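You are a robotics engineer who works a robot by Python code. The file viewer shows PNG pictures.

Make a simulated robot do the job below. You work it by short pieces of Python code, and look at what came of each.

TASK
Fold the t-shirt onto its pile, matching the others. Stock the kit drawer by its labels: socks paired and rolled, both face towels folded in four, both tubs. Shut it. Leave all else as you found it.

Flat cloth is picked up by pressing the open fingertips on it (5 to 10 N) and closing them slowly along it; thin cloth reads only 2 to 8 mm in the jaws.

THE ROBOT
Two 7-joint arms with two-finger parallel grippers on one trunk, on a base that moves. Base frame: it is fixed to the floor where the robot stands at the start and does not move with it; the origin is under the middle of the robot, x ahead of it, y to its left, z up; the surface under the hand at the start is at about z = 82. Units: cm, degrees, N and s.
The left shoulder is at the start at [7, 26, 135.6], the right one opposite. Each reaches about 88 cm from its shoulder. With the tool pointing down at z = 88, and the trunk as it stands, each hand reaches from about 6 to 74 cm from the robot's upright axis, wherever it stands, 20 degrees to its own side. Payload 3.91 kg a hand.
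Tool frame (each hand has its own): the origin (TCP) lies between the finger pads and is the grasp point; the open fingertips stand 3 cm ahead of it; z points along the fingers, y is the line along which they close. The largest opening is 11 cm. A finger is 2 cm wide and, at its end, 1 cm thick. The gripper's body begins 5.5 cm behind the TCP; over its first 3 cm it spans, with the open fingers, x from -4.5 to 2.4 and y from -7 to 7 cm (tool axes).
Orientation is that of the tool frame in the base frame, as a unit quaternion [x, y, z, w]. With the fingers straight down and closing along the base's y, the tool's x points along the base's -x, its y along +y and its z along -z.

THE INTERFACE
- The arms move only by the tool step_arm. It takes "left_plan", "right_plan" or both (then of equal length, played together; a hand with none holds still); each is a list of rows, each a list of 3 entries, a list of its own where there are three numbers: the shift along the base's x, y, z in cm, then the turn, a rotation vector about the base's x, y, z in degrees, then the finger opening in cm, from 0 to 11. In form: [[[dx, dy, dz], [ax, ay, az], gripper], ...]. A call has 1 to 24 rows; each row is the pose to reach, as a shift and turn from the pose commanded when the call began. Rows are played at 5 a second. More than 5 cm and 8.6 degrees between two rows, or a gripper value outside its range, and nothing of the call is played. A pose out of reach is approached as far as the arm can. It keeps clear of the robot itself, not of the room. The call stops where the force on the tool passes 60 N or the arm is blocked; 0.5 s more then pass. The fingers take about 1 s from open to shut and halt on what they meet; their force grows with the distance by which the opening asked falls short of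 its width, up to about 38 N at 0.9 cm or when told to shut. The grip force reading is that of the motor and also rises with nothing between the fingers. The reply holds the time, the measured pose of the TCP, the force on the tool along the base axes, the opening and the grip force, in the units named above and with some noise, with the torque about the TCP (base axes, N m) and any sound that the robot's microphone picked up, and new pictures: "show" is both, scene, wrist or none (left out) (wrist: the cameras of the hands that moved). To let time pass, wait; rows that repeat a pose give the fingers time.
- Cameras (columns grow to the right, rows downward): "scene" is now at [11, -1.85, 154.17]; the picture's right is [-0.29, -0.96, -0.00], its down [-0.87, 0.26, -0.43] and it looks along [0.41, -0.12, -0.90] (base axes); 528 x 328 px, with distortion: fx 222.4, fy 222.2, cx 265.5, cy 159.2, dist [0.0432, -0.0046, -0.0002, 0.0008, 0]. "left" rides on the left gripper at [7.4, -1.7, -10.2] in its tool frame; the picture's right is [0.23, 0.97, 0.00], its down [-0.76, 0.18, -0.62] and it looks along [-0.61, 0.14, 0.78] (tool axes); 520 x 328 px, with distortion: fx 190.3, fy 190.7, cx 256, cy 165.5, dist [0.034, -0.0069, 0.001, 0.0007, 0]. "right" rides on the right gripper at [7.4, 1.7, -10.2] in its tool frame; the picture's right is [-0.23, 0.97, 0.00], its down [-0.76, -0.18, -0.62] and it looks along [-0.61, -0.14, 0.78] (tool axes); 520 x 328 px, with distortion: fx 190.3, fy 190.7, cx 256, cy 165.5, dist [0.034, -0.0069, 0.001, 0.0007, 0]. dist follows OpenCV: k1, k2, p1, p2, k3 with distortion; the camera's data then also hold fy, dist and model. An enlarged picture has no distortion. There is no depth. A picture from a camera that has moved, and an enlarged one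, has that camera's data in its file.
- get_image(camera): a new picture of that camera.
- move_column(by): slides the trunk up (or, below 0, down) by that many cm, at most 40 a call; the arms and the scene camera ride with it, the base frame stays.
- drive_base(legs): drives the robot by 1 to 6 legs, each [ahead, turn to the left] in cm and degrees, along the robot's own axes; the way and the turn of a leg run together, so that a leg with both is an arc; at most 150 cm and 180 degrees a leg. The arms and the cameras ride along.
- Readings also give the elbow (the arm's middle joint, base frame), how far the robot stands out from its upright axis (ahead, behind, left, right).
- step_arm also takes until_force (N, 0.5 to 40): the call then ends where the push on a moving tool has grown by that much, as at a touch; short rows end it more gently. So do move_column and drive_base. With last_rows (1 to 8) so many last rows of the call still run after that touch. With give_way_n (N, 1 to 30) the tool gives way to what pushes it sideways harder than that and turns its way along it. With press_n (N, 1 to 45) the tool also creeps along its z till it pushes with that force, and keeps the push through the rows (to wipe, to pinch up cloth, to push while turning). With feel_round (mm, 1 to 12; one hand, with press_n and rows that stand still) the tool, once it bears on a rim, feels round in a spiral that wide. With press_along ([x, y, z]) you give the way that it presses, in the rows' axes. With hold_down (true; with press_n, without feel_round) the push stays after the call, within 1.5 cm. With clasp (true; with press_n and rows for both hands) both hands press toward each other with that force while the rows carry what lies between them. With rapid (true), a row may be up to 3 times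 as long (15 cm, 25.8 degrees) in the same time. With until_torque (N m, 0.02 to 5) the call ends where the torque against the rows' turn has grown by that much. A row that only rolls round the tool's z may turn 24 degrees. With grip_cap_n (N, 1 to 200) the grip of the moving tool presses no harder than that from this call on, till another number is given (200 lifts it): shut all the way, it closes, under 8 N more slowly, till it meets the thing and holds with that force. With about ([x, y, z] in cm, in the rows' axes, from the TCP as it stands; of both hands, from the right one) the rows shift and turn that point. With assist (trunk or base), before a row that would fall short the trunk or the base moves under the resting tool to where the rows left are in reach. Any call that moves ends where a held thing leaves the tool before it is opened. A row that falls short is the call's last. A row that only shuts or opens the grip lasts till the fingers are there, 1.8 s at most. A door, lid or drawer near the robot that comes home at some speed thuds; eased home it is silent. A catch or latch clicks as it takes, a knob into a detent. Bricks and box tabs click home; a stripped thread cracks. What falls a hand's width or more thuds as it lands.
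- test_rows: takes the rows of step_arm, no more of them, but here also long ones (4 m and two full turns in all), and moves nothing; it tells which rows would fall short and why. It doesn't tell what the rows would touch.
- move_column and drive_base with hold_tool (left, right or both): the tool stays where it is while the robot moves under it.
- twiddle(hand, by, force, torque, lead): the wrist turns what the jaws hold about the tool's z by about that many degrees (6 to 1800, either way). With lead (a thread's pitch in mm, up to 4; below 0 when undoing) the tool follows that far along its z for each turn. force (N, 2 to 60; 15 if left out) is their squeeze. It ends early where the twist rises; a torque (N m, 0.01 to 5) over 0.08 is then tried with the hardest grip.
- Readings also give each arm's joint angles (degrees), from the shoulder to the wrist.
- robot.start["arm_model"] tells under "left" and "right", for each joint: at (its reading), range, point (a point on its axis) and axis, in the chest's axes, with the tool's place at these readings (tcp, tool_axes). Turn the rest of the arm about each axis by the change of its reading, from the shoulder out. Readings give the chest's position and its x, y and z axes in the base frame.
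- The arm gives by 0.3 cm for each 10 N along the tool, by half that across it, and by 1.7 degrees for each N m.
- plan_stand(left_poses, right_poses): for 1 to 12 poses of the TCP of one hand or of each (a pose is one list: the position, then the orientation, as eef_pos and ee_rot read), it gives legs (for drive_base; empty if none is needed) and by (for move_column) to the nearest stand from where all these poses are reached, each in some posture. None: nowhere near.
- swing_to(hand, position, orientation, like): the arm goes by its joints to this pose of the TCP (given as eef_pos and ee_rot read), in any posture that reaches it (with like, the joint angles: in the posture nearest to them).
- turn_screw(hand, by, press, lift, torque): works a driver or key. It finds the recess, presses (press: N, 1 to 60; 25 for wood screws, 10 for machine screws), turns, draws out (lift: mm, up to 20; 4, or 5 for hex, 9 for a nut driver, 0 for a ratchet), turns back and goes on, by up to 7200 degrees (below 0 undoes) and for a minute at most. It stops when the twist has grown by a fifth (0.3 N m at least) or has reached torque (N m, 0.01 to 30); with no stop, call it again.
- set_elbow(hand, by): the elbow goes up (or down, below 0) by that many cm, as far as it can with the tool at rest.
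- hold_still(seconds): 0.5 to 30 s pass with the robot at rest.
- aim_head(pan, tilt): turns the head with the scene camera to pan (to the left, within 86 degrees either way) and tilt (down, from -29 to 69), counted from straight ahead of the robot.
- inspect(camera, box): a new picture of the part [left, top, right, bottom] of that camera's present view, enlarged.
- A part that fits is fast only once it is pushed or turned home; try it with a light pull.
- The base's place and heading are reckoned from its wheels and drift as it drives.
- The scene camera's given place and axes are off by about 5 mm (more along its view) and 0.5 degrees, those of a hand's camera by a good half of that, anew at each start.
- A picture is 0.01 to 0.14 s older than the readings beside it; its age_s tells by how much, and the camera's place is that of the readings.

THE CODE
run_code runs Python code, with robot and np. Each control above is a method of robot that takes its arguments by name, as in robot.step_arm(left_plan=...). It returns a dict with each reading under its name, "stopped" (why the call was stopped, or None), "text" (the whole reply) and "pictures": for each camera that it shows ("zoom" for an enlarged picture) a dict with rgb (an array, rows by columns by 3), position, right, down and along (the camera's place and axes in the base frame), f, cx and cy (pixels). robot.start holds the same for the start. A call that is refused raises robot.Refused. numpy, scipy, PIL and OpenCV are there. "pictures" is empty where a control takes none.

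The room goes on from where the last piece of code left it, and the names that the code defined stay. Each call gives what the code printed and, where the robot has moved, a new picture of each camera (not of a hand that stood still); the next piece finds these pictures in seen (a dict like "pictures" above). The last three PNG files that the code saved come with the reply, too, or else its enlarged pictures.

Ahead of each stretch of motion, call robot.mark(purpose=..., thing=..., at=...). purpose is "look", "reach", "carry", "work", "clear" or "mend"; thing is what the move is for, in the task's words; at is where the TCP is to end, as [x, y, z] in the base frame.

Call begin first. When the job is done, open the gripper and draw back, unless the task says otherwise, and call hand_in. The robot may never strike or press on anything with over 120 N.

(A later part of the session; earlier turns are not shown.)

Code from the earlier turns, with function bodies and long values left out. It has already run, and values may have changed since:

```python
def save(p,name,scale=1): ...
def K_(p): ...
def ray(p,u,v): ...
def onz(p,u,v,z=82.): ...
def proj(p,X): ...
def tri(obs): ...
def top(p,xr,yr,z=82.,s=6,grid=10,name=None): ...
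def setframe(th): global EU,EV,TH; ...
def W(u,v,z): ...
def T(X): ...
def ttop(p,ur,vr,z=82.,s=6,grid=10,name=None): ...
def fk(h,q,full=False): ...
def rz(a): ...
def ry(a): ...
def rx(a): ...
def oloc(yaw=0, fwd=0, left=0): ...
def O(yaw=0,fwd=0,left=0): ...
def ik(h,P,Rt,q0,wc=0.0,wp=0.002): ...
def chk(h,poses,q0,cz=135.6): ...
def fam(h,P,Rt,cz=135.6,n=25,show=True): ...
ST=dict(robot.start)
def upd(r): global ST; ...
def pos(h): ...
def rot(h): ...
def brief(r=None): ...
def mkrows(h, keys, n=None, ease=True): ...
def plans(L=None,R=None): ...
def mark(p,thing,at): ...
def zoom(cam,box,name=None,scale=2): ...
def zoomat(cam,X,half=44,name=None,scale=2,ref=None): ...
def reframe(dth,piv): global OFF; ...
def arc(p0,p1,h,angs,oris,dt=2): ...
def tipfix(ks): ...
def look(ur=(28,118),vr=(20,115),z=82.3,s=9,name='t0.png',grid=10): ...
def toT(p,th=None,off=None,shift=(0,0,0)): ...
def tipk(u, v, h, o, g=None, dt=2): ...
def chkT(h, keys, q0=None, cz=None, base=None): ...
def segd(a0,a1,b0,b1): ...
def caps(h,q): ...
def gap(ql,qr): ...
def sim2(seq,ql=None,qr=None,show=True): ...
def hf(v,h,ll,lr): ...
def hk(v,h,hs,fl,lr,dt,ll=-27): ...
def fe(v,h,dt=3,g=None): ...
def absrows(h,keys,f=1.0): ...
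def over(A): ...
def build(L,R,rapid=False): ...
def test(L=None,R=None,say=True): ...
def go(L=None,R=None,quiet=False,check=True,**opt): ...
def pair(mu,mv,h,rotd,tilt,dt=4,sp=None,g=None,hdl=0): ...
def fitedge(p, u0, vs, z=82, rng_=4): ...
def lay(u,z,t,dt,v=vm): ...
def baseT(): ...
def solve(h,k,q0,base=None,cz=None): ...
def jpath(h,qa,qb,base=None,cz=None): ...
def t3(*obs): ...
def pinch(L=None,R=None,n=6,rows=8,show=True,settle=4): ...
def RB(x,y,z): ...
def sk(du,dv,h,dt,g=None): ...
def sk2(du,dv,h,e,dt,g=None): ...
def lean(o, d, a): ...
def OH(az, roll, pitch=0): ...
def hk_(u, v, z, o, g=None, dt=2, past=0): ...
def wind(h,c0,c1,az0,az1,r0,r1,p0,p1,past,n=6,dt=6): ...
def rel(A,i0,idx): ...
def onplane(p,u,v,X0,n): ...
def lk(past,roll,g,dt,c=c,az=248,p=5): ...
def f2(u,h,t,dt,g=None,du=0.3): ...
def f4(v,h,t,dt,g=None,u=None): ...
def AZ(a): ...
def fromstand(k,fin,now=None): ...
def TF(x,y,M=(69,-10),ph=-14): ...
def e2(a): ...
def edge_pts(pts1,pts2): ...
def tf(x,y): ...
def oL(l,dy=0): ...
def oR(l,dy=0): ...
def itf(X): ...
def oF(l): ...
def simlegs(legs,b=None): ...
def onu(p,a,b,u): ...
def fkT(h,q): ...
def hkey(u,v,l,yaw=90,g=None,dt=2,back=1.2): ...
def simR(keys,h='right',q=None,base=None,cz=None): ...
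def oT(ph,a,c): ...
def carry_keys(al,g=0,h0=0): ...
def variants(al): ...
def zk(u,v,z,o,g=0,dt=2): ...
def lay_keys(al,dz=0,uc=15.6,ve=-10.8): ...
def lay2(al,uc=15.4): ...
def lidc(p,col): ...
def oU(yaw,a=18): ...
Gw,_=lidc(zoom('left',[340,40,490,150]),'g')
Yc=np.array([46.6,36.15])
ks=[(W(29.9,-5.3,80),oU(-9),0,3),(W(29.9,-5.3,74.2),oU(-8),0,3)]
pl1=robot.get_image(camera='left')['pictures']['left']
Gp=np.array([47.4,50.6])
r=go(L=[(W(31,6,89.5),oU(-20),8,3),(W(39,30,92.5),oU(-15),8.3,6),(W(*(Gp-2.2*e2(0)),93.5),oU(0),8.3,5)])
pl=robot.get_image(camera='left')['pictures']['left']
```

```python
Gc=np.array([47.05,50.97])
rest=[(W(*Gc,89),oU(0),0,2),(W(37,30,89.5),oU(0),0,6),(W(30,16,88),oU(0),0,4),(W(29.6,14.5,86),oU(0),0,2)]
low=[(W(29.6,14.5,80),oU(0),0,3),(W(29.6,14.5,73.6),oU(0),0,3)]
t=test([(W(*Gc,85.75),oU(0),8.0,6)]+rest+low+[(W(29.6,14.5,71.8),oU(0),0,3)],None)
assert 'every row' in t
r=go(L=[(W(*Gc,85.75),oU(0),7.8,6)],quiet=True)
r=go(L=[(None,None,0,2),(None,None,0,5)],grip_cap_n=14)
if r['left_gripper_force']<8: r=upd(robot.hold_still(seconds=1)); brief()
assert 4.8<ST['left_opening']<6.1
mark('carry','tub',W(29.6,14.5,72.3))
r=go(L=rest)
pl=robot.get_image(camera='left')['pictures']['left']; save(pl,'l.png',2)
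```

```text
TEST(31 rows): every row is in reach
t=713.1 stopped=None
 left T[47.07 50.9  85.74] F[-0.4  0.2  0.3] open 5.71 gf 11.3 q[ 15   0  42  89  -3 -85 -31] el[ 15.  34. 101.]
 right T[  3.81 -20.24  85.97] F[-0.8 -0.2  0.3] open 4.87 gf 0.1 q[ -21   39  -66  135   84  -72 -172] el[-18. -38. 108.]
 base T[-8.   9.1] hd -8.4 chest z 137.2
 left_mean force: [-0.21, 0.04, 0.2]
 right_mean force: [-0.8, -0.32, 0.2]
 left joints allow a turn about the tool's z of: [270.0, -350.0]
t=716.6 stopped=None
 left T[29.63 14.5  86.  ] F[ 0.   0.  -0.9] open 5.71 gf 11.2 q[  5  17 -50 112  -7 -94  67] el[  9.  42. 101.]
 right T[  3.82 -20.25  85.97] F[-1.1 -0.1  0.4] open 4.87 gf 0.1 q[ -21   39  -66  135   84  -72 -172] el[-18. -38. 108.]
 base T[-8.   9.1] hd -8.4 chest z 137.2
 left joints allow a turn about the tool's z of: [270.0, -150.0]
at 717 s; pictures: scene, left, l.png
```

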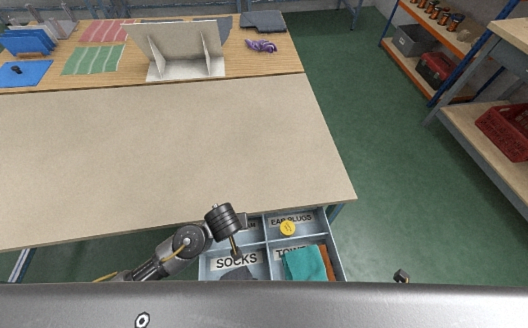

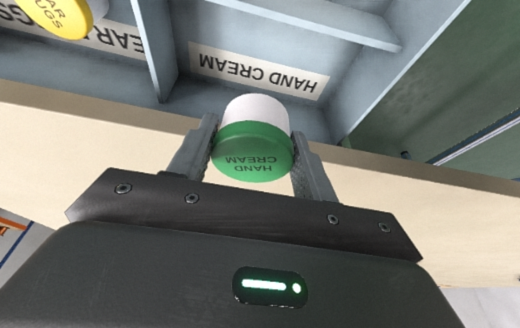

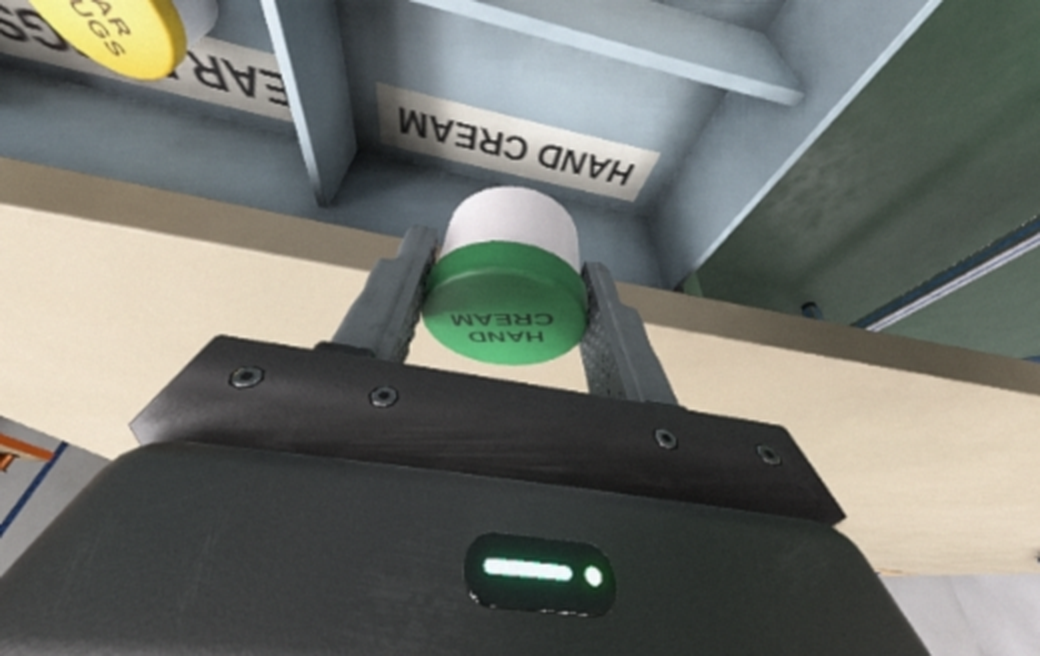

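```python
print('table edge',np.round(T(onz(pl,350,165,82)),2),np.round(T(onz(pl,150,128,82)),2),'divider far edge',np.round(T(onz(pl,300,26.5,75.7)),2))
r=go(L=low)
if not r['stopped']:
    r=go(L=[(W(29.6,14.5,71.8),oU(0),0,6)],until_force=3)
if r['stopped'] and T(pos('left'))[2]<72.8:
    mark('clear','tub',W(29,14.5,86))
    r=go(L=[(None,None,7.6,3),(W(29.3,14.5,78.5),oU(0),7.6,2),(W(28,14,86),oU(0),7.6,3)])
    pl=robot.get_image(camera='left')['pictures']['left']; save(pl,'l.png',2)
```

```text
table edge [33.21 24.88 82.  ] [33.48  5.62 82.  ] divider far edge [25.3  16.52 75.7 ]
t=718.2 stopped=None
 left T[29.58 14.47 73.68] F[-0.4 -0.1 -1. ] open 5.71 gf 11.8 q[ 11  18 -66  89   0 -72  75] el[ 12.  42. 101.]
 right T[  3.83 -20.25  85.97] F[-0.6 -0.4  0.3] open 4.87 gf 0.2 q[ -21   39  -66  135   84  -72 -172] el[-18. -38. 108.]
 base T[-8.   9.1] hd -8.4 chest z 137.2
 left joints allow a turn about the tool's z of: [360.0, -140.0]
STOPPED stopped in row 6 (left hand): the force on the tool changed by as much as was asked; the commanded pose now lies on the row's line, as far along as the tool got
t=720.1 stopped=stopped in row 6 (left hand): the force on the tool changed by as much as was asked; the commanded pose now lies on the row's line, as far along as the tool got
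 left T[29.64 14.39 72.25] F[ 0.2 -0.2 -0.1] open 5.71 gf 11.3 q[ 11  17 -65  86   0 -69  75] el[ 12.  41. 101.]
 right T[  3.82 -20.25  85.96] F[-0.4  0.   0.4] open 4.87 gf 0.1 q[ -21   39  -66  135   84  -72 -172] el[-18. -38. 108.]
 base T[-8.   9.1] hd -8.4 chest z 137.2
 left joints allow a turn about the tool's z of: [360.0, -130.0]
 stopped in row 6 (left hand): the force on the tool changed by as much as was asked; the commanded pose now lies on the row's line, as far along as the tool got
t=722.4 stopped=None
 left T[27.91 14.14 86.06] F[ 0.   0.  -0.2] open 7.61 gf 0.0 q[  6  19 -55 114  -4 -94  69] el[ 10.  43. 101.]
 right T[  3.82 -20.26  85.97] F[-0.3  0.2  0.3] open 4.87 gf 0.0 q[ -21   39  -66  135   84  -72 -172] el[-18. -38. 108.]
 base T[-8.   9.1] hd -8.4 chest z 137.2
 left joints allow a turn about the tool's z of: [280.0, -140.0]
at 722 s; pictures: scene, left, l.png
```

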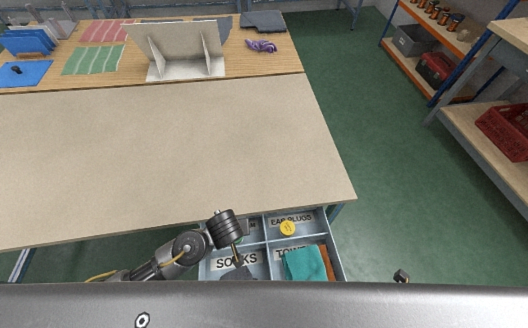

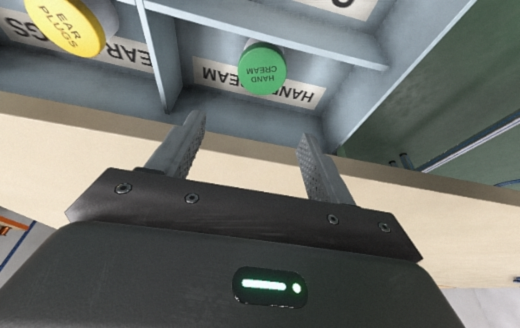

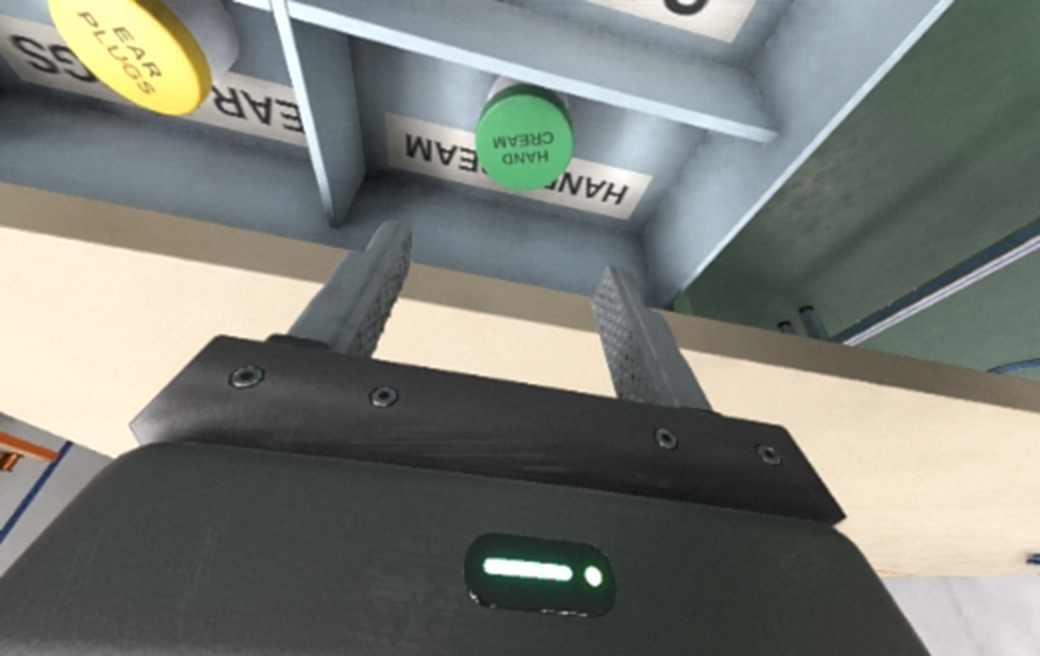

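```python
def pk(u,v,l,yaw=90,z=73.5,dt=2): return hk_(u,v,z,lean(O(yaw),EU,l),0,dt)
for v in (-8,-12):
  for yaw in (90,135):
    app=[(W(-2,-17,85.5),lean(O(150),EU,10),2,3),hk_(-3,v-1,80,lean(O(yaw+15),EU,12),0,3),pk(-2.8,v,13,yaw,dt=3)]
    push=[pk(0,v,15,yaw),pk(10,v,25,yaw,dt=5),pk(20,v,36,yaw,dt=5),pk(29,v,45,yaw,dt=5),pk(34,v,45,yaw,dt=3)]
    print(v,yaw,test(None,app+push,False)[:160])
simR(app+push)
KL=[(W(24,26,89),oU(0),5,4),(W(20,38,88),oU(0,22),4,4)]
test(KL,None)
```

```text
-8 90 every row is in reach
-8 135 right hand would fall short: row 4 (row 4: joint 5, 7 at its end (1 is at the shoulder); short by 2.2 cm and 0.0 degrees; another posture of the arm reaches the
-12 90 every row is in reach
-12 135 every row is in reach
[ -2 -17  86] [ -37   35  -56  135   68  -67 -165] 0.0 0.1
[ -4 -13  83] [ -39   29  -58  128   65  -58 -162] 0.0 0.0
[ -3 -12  76] [ -34   30  -59  113   46  -53 -124] 0.0 0.0
[ -1 -12  76] [ -29   31  -62  113   47  -54 -122] 0.0 0.0
[  9 -12  76] [ -20   30  -62  109   43  -51 -118] 0.0 0.0
[ 18 -12  76] [ -11   27  -61  102   39  -44 -113] 0.0 0.0
[ 27 -12  76] [  -3   23  -61   92   35  -36 -108] 0.0 0.0
[ 32 -12  76] [   3   21  -59   87   29  -38 -104] 0.0 0.0
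TEST(8 rows): every row is in reach
at 722 s; pictures: scene
```

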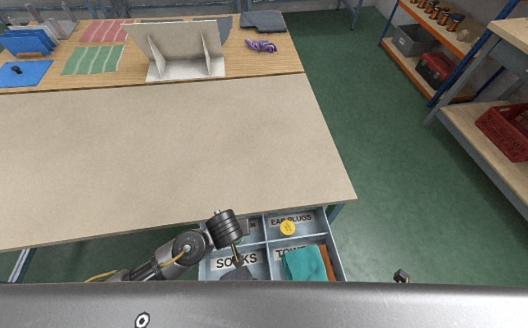

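```python
v=-10
app=[(W(-2,-17,85.5),lean(O(150),EU,10),2,3),hk_(-3,v-1,80,lean(O(105),EU,12),0,3),pk(-2.8,v,13,90,dt=3)]
KL=[(W(24,26,89),oU(0),5,4),(W(20,38,88),oU(0,22),4,5)]
mark('reach','kit drawer',pk(-0.8,v,14)[0])
r=go(L=KL,R=app)
zs=zoom('scene',[190,190,360,295],'zs.png',2)
pr=robot.get_image(camera='right')['pictures']['right']
pl=robot.get_image(camera='left')['pictures']['left']; save(pl,'l.png',2)
```

```text
t=726.4 stopped=None
 left T[20.03 38.   87.99] F[0.3 0.1 0. ] open 4.01 gf 0.1 q[-29  51 -34 133  10 -69  57] el[ -3.  63. 114.]
 right T[-3.46 -9.99 76.4 ] F[-0.3  0.2  0.5] open 0.00 gf 17.4 q[-37  25 -55 112  48 -52 -86] el[-26. -28. 108.]
 base T[-8.   9.1] hd -8.4 chest z 137.3
 left joints allow a turn about the tool's z of: [230.0, -120.0]
 right joints allow a turn about the tool's z of: [240.0, -100.0]
at 726 s; pictures: scene, right, left, zs.png, l.png
```

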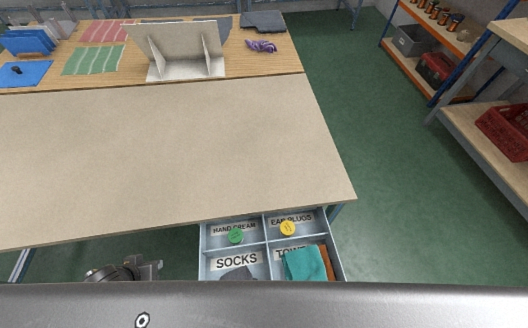

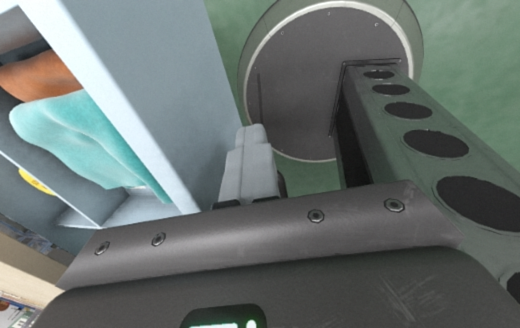

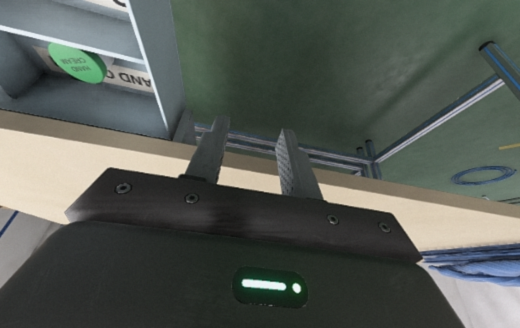

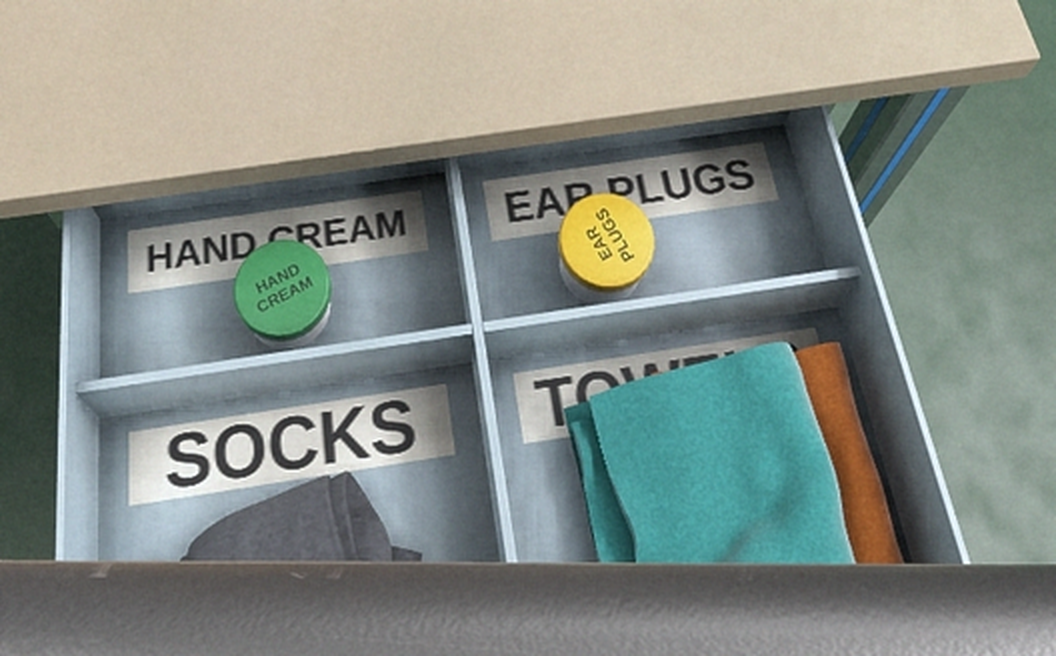

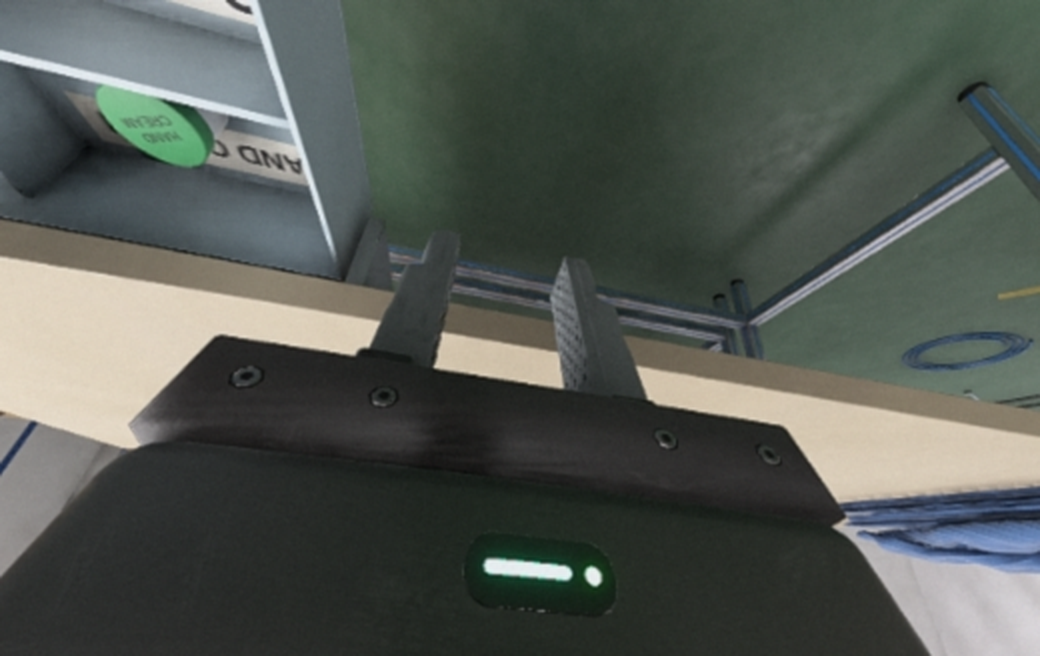

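```python
mark('work','kit drawer',pk(33.2,v,45)[0])
r=go(R=[pk(0,v,15,dt=5),pk(11,v,26,dt=10)])
zs=zoom('scene',[190,190,360,295],'zs.png',2)
```

```text
t=729.9 stopped=None
 left T[20.04 38.01 87.98] F[0.1 0.  0.1] open 4.01 gf 0.1 q[-29  51 -35 134  10 -69  58] el[ -3.  63. 114.]
 right T[ 9.53 -9.97 76.14] F[-3.9  1.4 -3.2] open 0.00 gf 17.6 q[-25  22 -53 108  42 -49 -82] el[-20. -28. 104.]
 base T[-8.   9.1] hd -8.4 chest z 137.2
 right joints allow a turn about the tool's z of: [180.0, -140.0]
at 730 s; pictures: scene, right, zs.png
```

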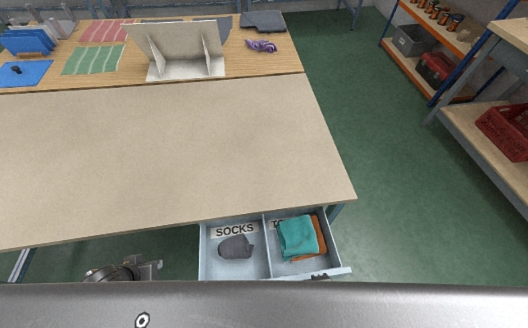

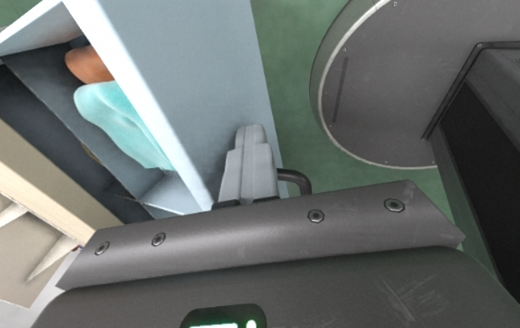

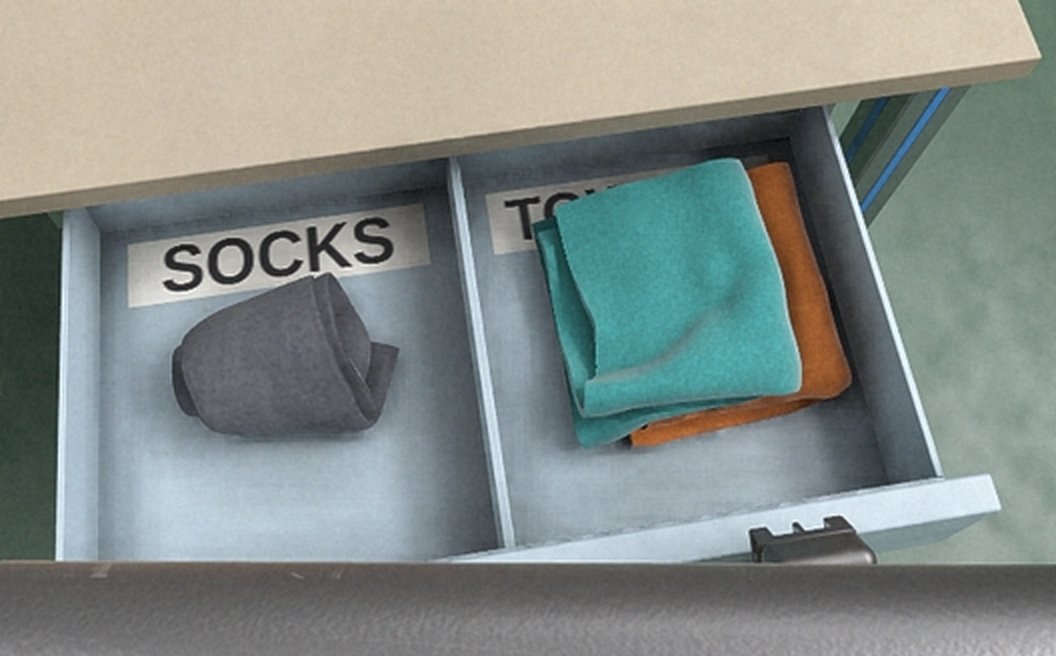

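```python
r=go(R=[pk(20,v,36,dt=8),pk(29.5,v,45,dt=9)])
if not r['stopped']:
    r=go(R=[pk(34.6,v,45,dt=14)],until_force=8)
zs=zoom('scene',[190,180,370,292],'zs.png',2)
```

```text
t=733.8 stopped=None
 left T[20.05 38.01 87.98] F[ 0.2 -0.1  0. ] open 4.01 gf 0.0 q[-29  51 -35 134  10 -69  58] el[ -3.  63. 114.]
 right T[27.41 -9.98 75.62] F[-2.9  2.2 -2.2] open 0.00 gf 17.5 q[ -9  16 -50  91  32 -33 -73] el[ -9. -25. 100.]
 base T[-8.   9.1] hd -8.4 chest z 137.2
 right joints allow a turn about the tool's z of: [140.0, -170.0]
STOPPED stopped in row 14 (right hand): the force on the tool changed by as much as was asked; the commanded pose now lies on the row's line, as far along as the tool got
t=737.2 stopped=stopped in row 14 (right hand): the force on the tool changed by as much as was asked; the commanded pose now lies on the row's line, as far along as the tool got
 left T[20.   38.03 87.98] F[0.1 0.  0.1] open 4.01 gf 0.0 q[-29  51 -35 134  10 -69  58] el[ -3.  63. 114.]
 right T[31.57 -9.99 75.68] F[-1.8  1.9 -1.6] open 0.00 gf 17.2 q[ -4  15 -48  87  28 -35 -71] el[ -6. -25. 100.]
 base T[-8.   9.1] hd -8.4 chest z 137.2
 right joints allow a turn about the tool's z of: [110.0, -190.0]
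 heard: thud
 stopped in row 14 (right hand): the force on the tool changed by as much as was asked; the commanded pose now lies on the row's line, as far along as the tool got
at 737 s; pictures: scene, right, zs.png
```

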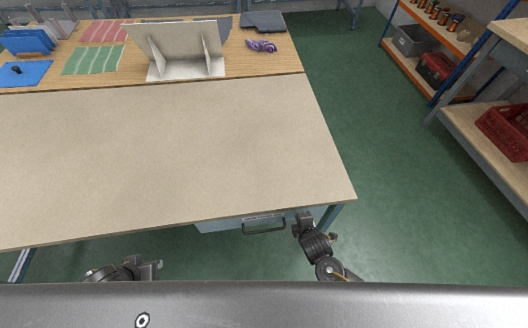

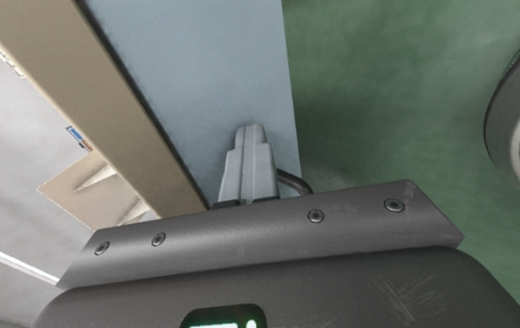

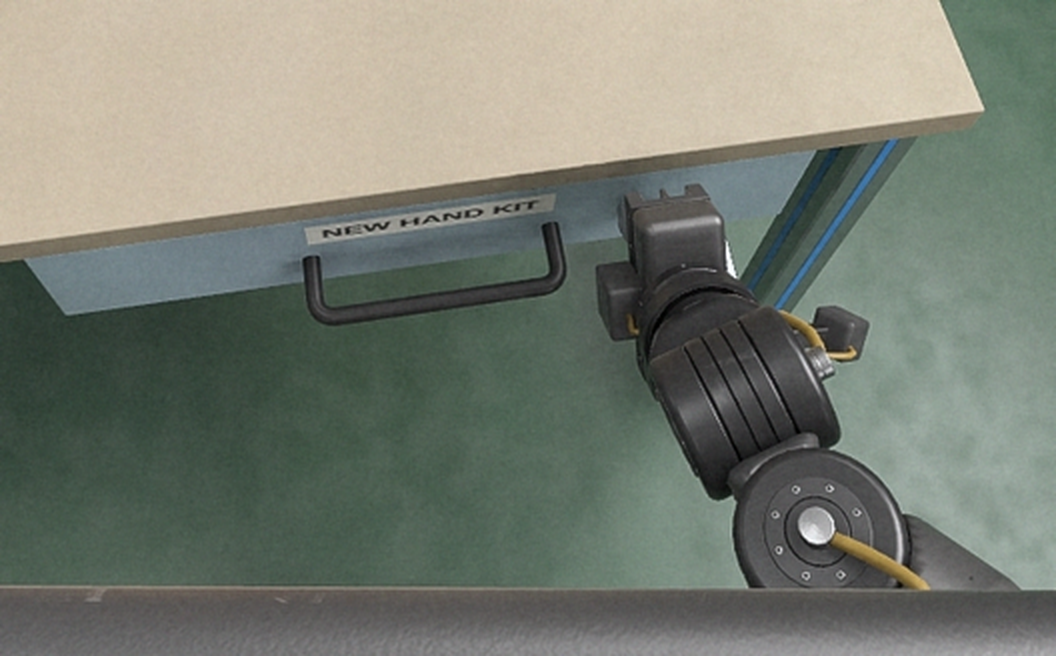

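```python
k=hk_(22,-16,77,lean(O(90),EU,38),5,6)
mark('clear','kit drawer',k[0])
r=go(R=[hk_(31,-10.5,74.2,lean(O(90),EU,45),0,2),k],grip_cap_n=200)
zs=zoom('scene',[190,180,370,292],'zs.png',2)
zh=zoom('scene',[225,195,313,250],'zh.png',2)
pr=robot.get_image(camera='right')['pictures']['right']; save(pr,'r.png',1.6)
print('post L',np.round(T(onz(zs,311/2,262/2,72.4)),2),'post R',np.round(T(onz(zs,550/2,228/2,72.4)),2),'table edge',np.round(T(onz(zs,400/2,184/2,82)),2))
```

```text
t=739.3 stopped=None
 left T[20.03 38.   87.98] F[ 0.3  0.1 -0.1] open 4.01 gf 0.1 q[-29  51 -35 134  10 -69  58] el[ -3.  63. 114.]
 right T[ 20.26 -16.04  79.4 ] F[-0.1 -0.6 -0.3] open 5.03 gf 0.0 q[-18  28 -46 109  30 -45 -72] el[-15. -32. 104.]
 base T[-8.   9.1] hd -8.4 chest z 137.2
 right joints allow a turn about the tool's z of: [210.0, -120.0]
post L [34.39 11.71 72.4 ] post R [34.39 -4.17 72.4 ] table edge [34.97  5.51 82.  ]
at 739 s; pictures: scene, right, zs.png, zh.png, r.png
```

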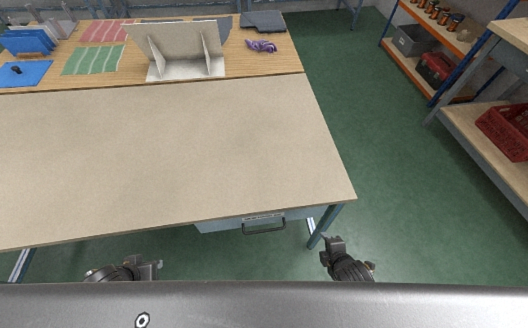

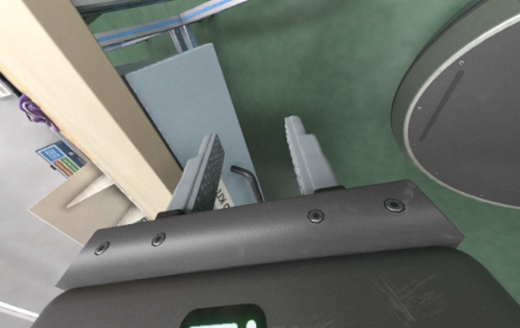

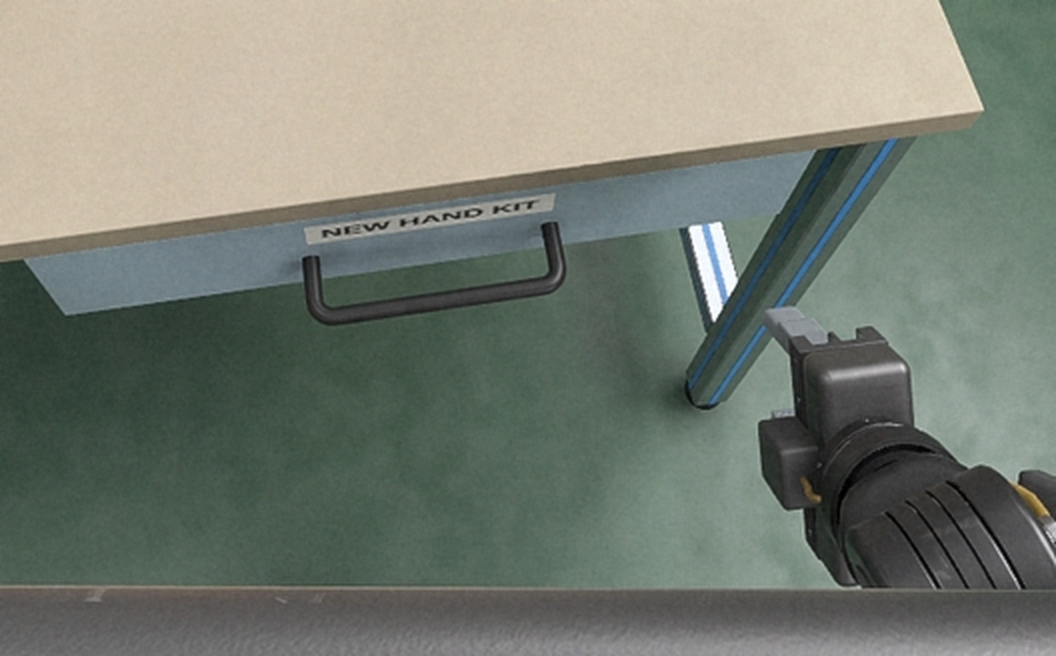

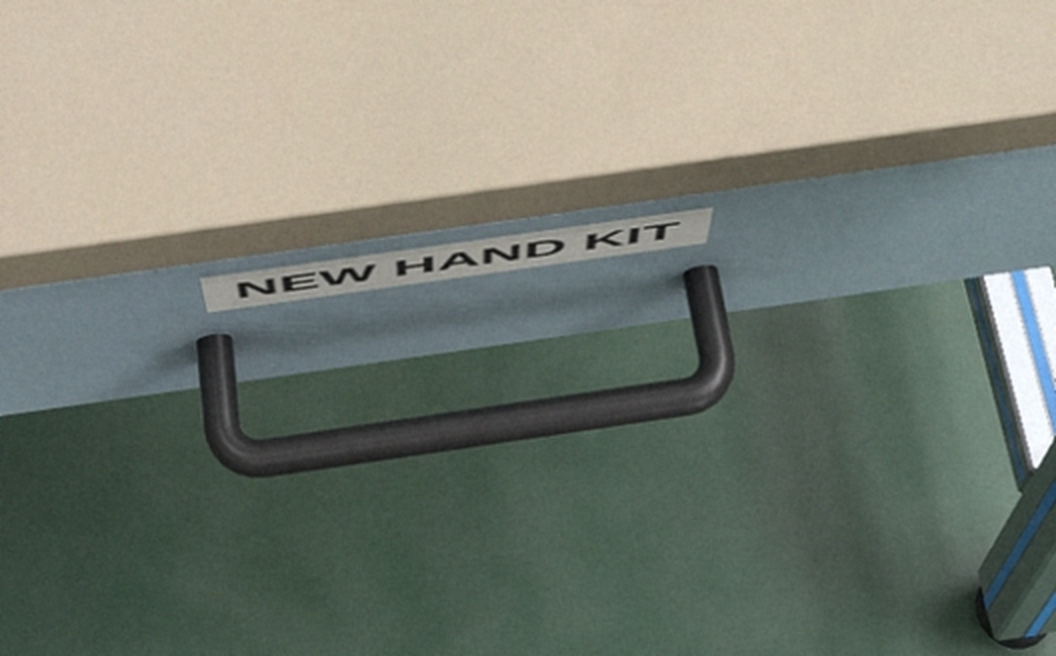

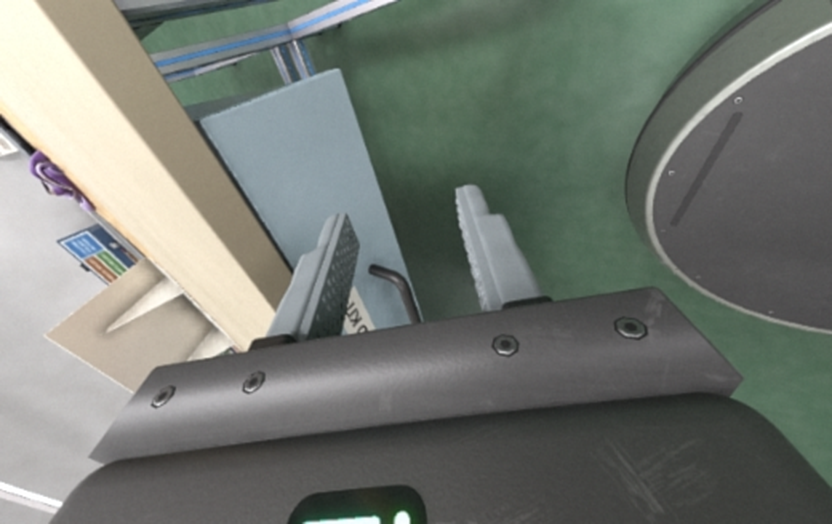

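```python
pl=robot.get_image(camera='left')['pictures']['left']; save(pl,'l.png',2)
zl=zoom('left',[400,220,520,310],'zl.png',1.6)
print(brief())
```

```text
t=739.3 stopped=None
 left T[20.03 38.   87.98] F[ 0.3  0.1 -0.1] open 4.01 gf 0.1 q[-29  51 -35 134  10 -69  58] el[ -3.  63. 114.]
 right T[ 20.26 -16.04  79.4 ] F[-0.1 -0.6 -0.3] open 5.03 gf 0.0 q[-18  28 -46 109  30 -45 -72] el[-15. -32. 104.]
 base T[-8.   9.1] hd -8.4 chest z 137.2
 right joints allow a turn about the tool's z of: [210.0, -120.0]
None
at 739 s; pictures: l.png, zl.png
```

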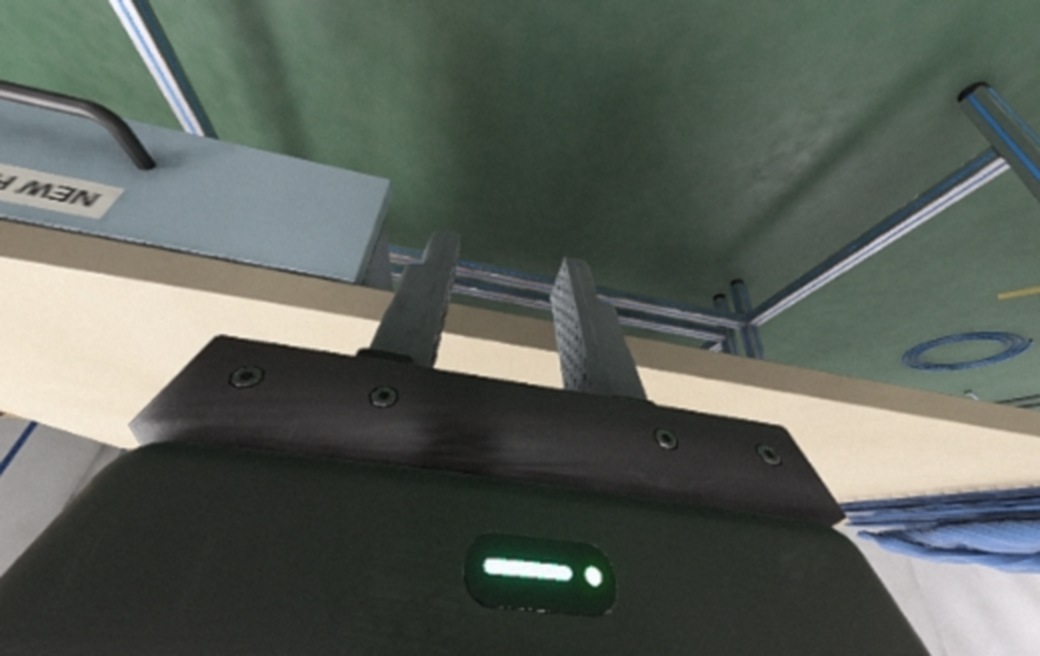

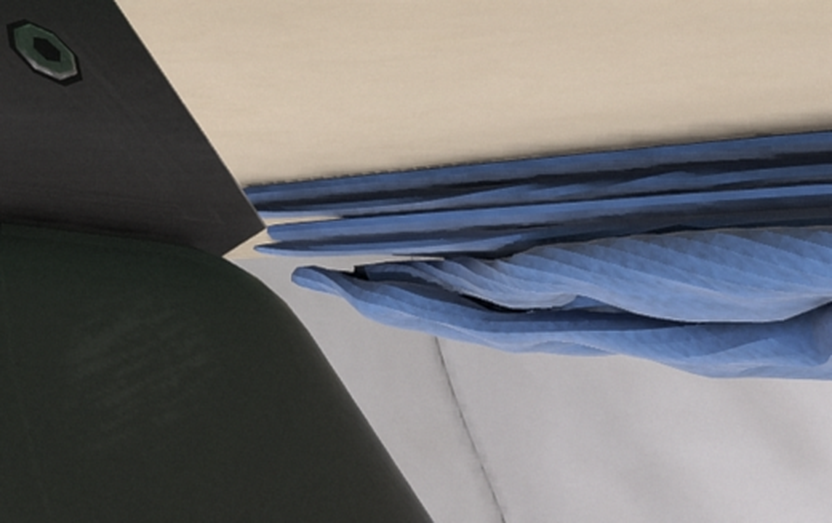

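Request:
hand_in()

```text
Handed in.
```

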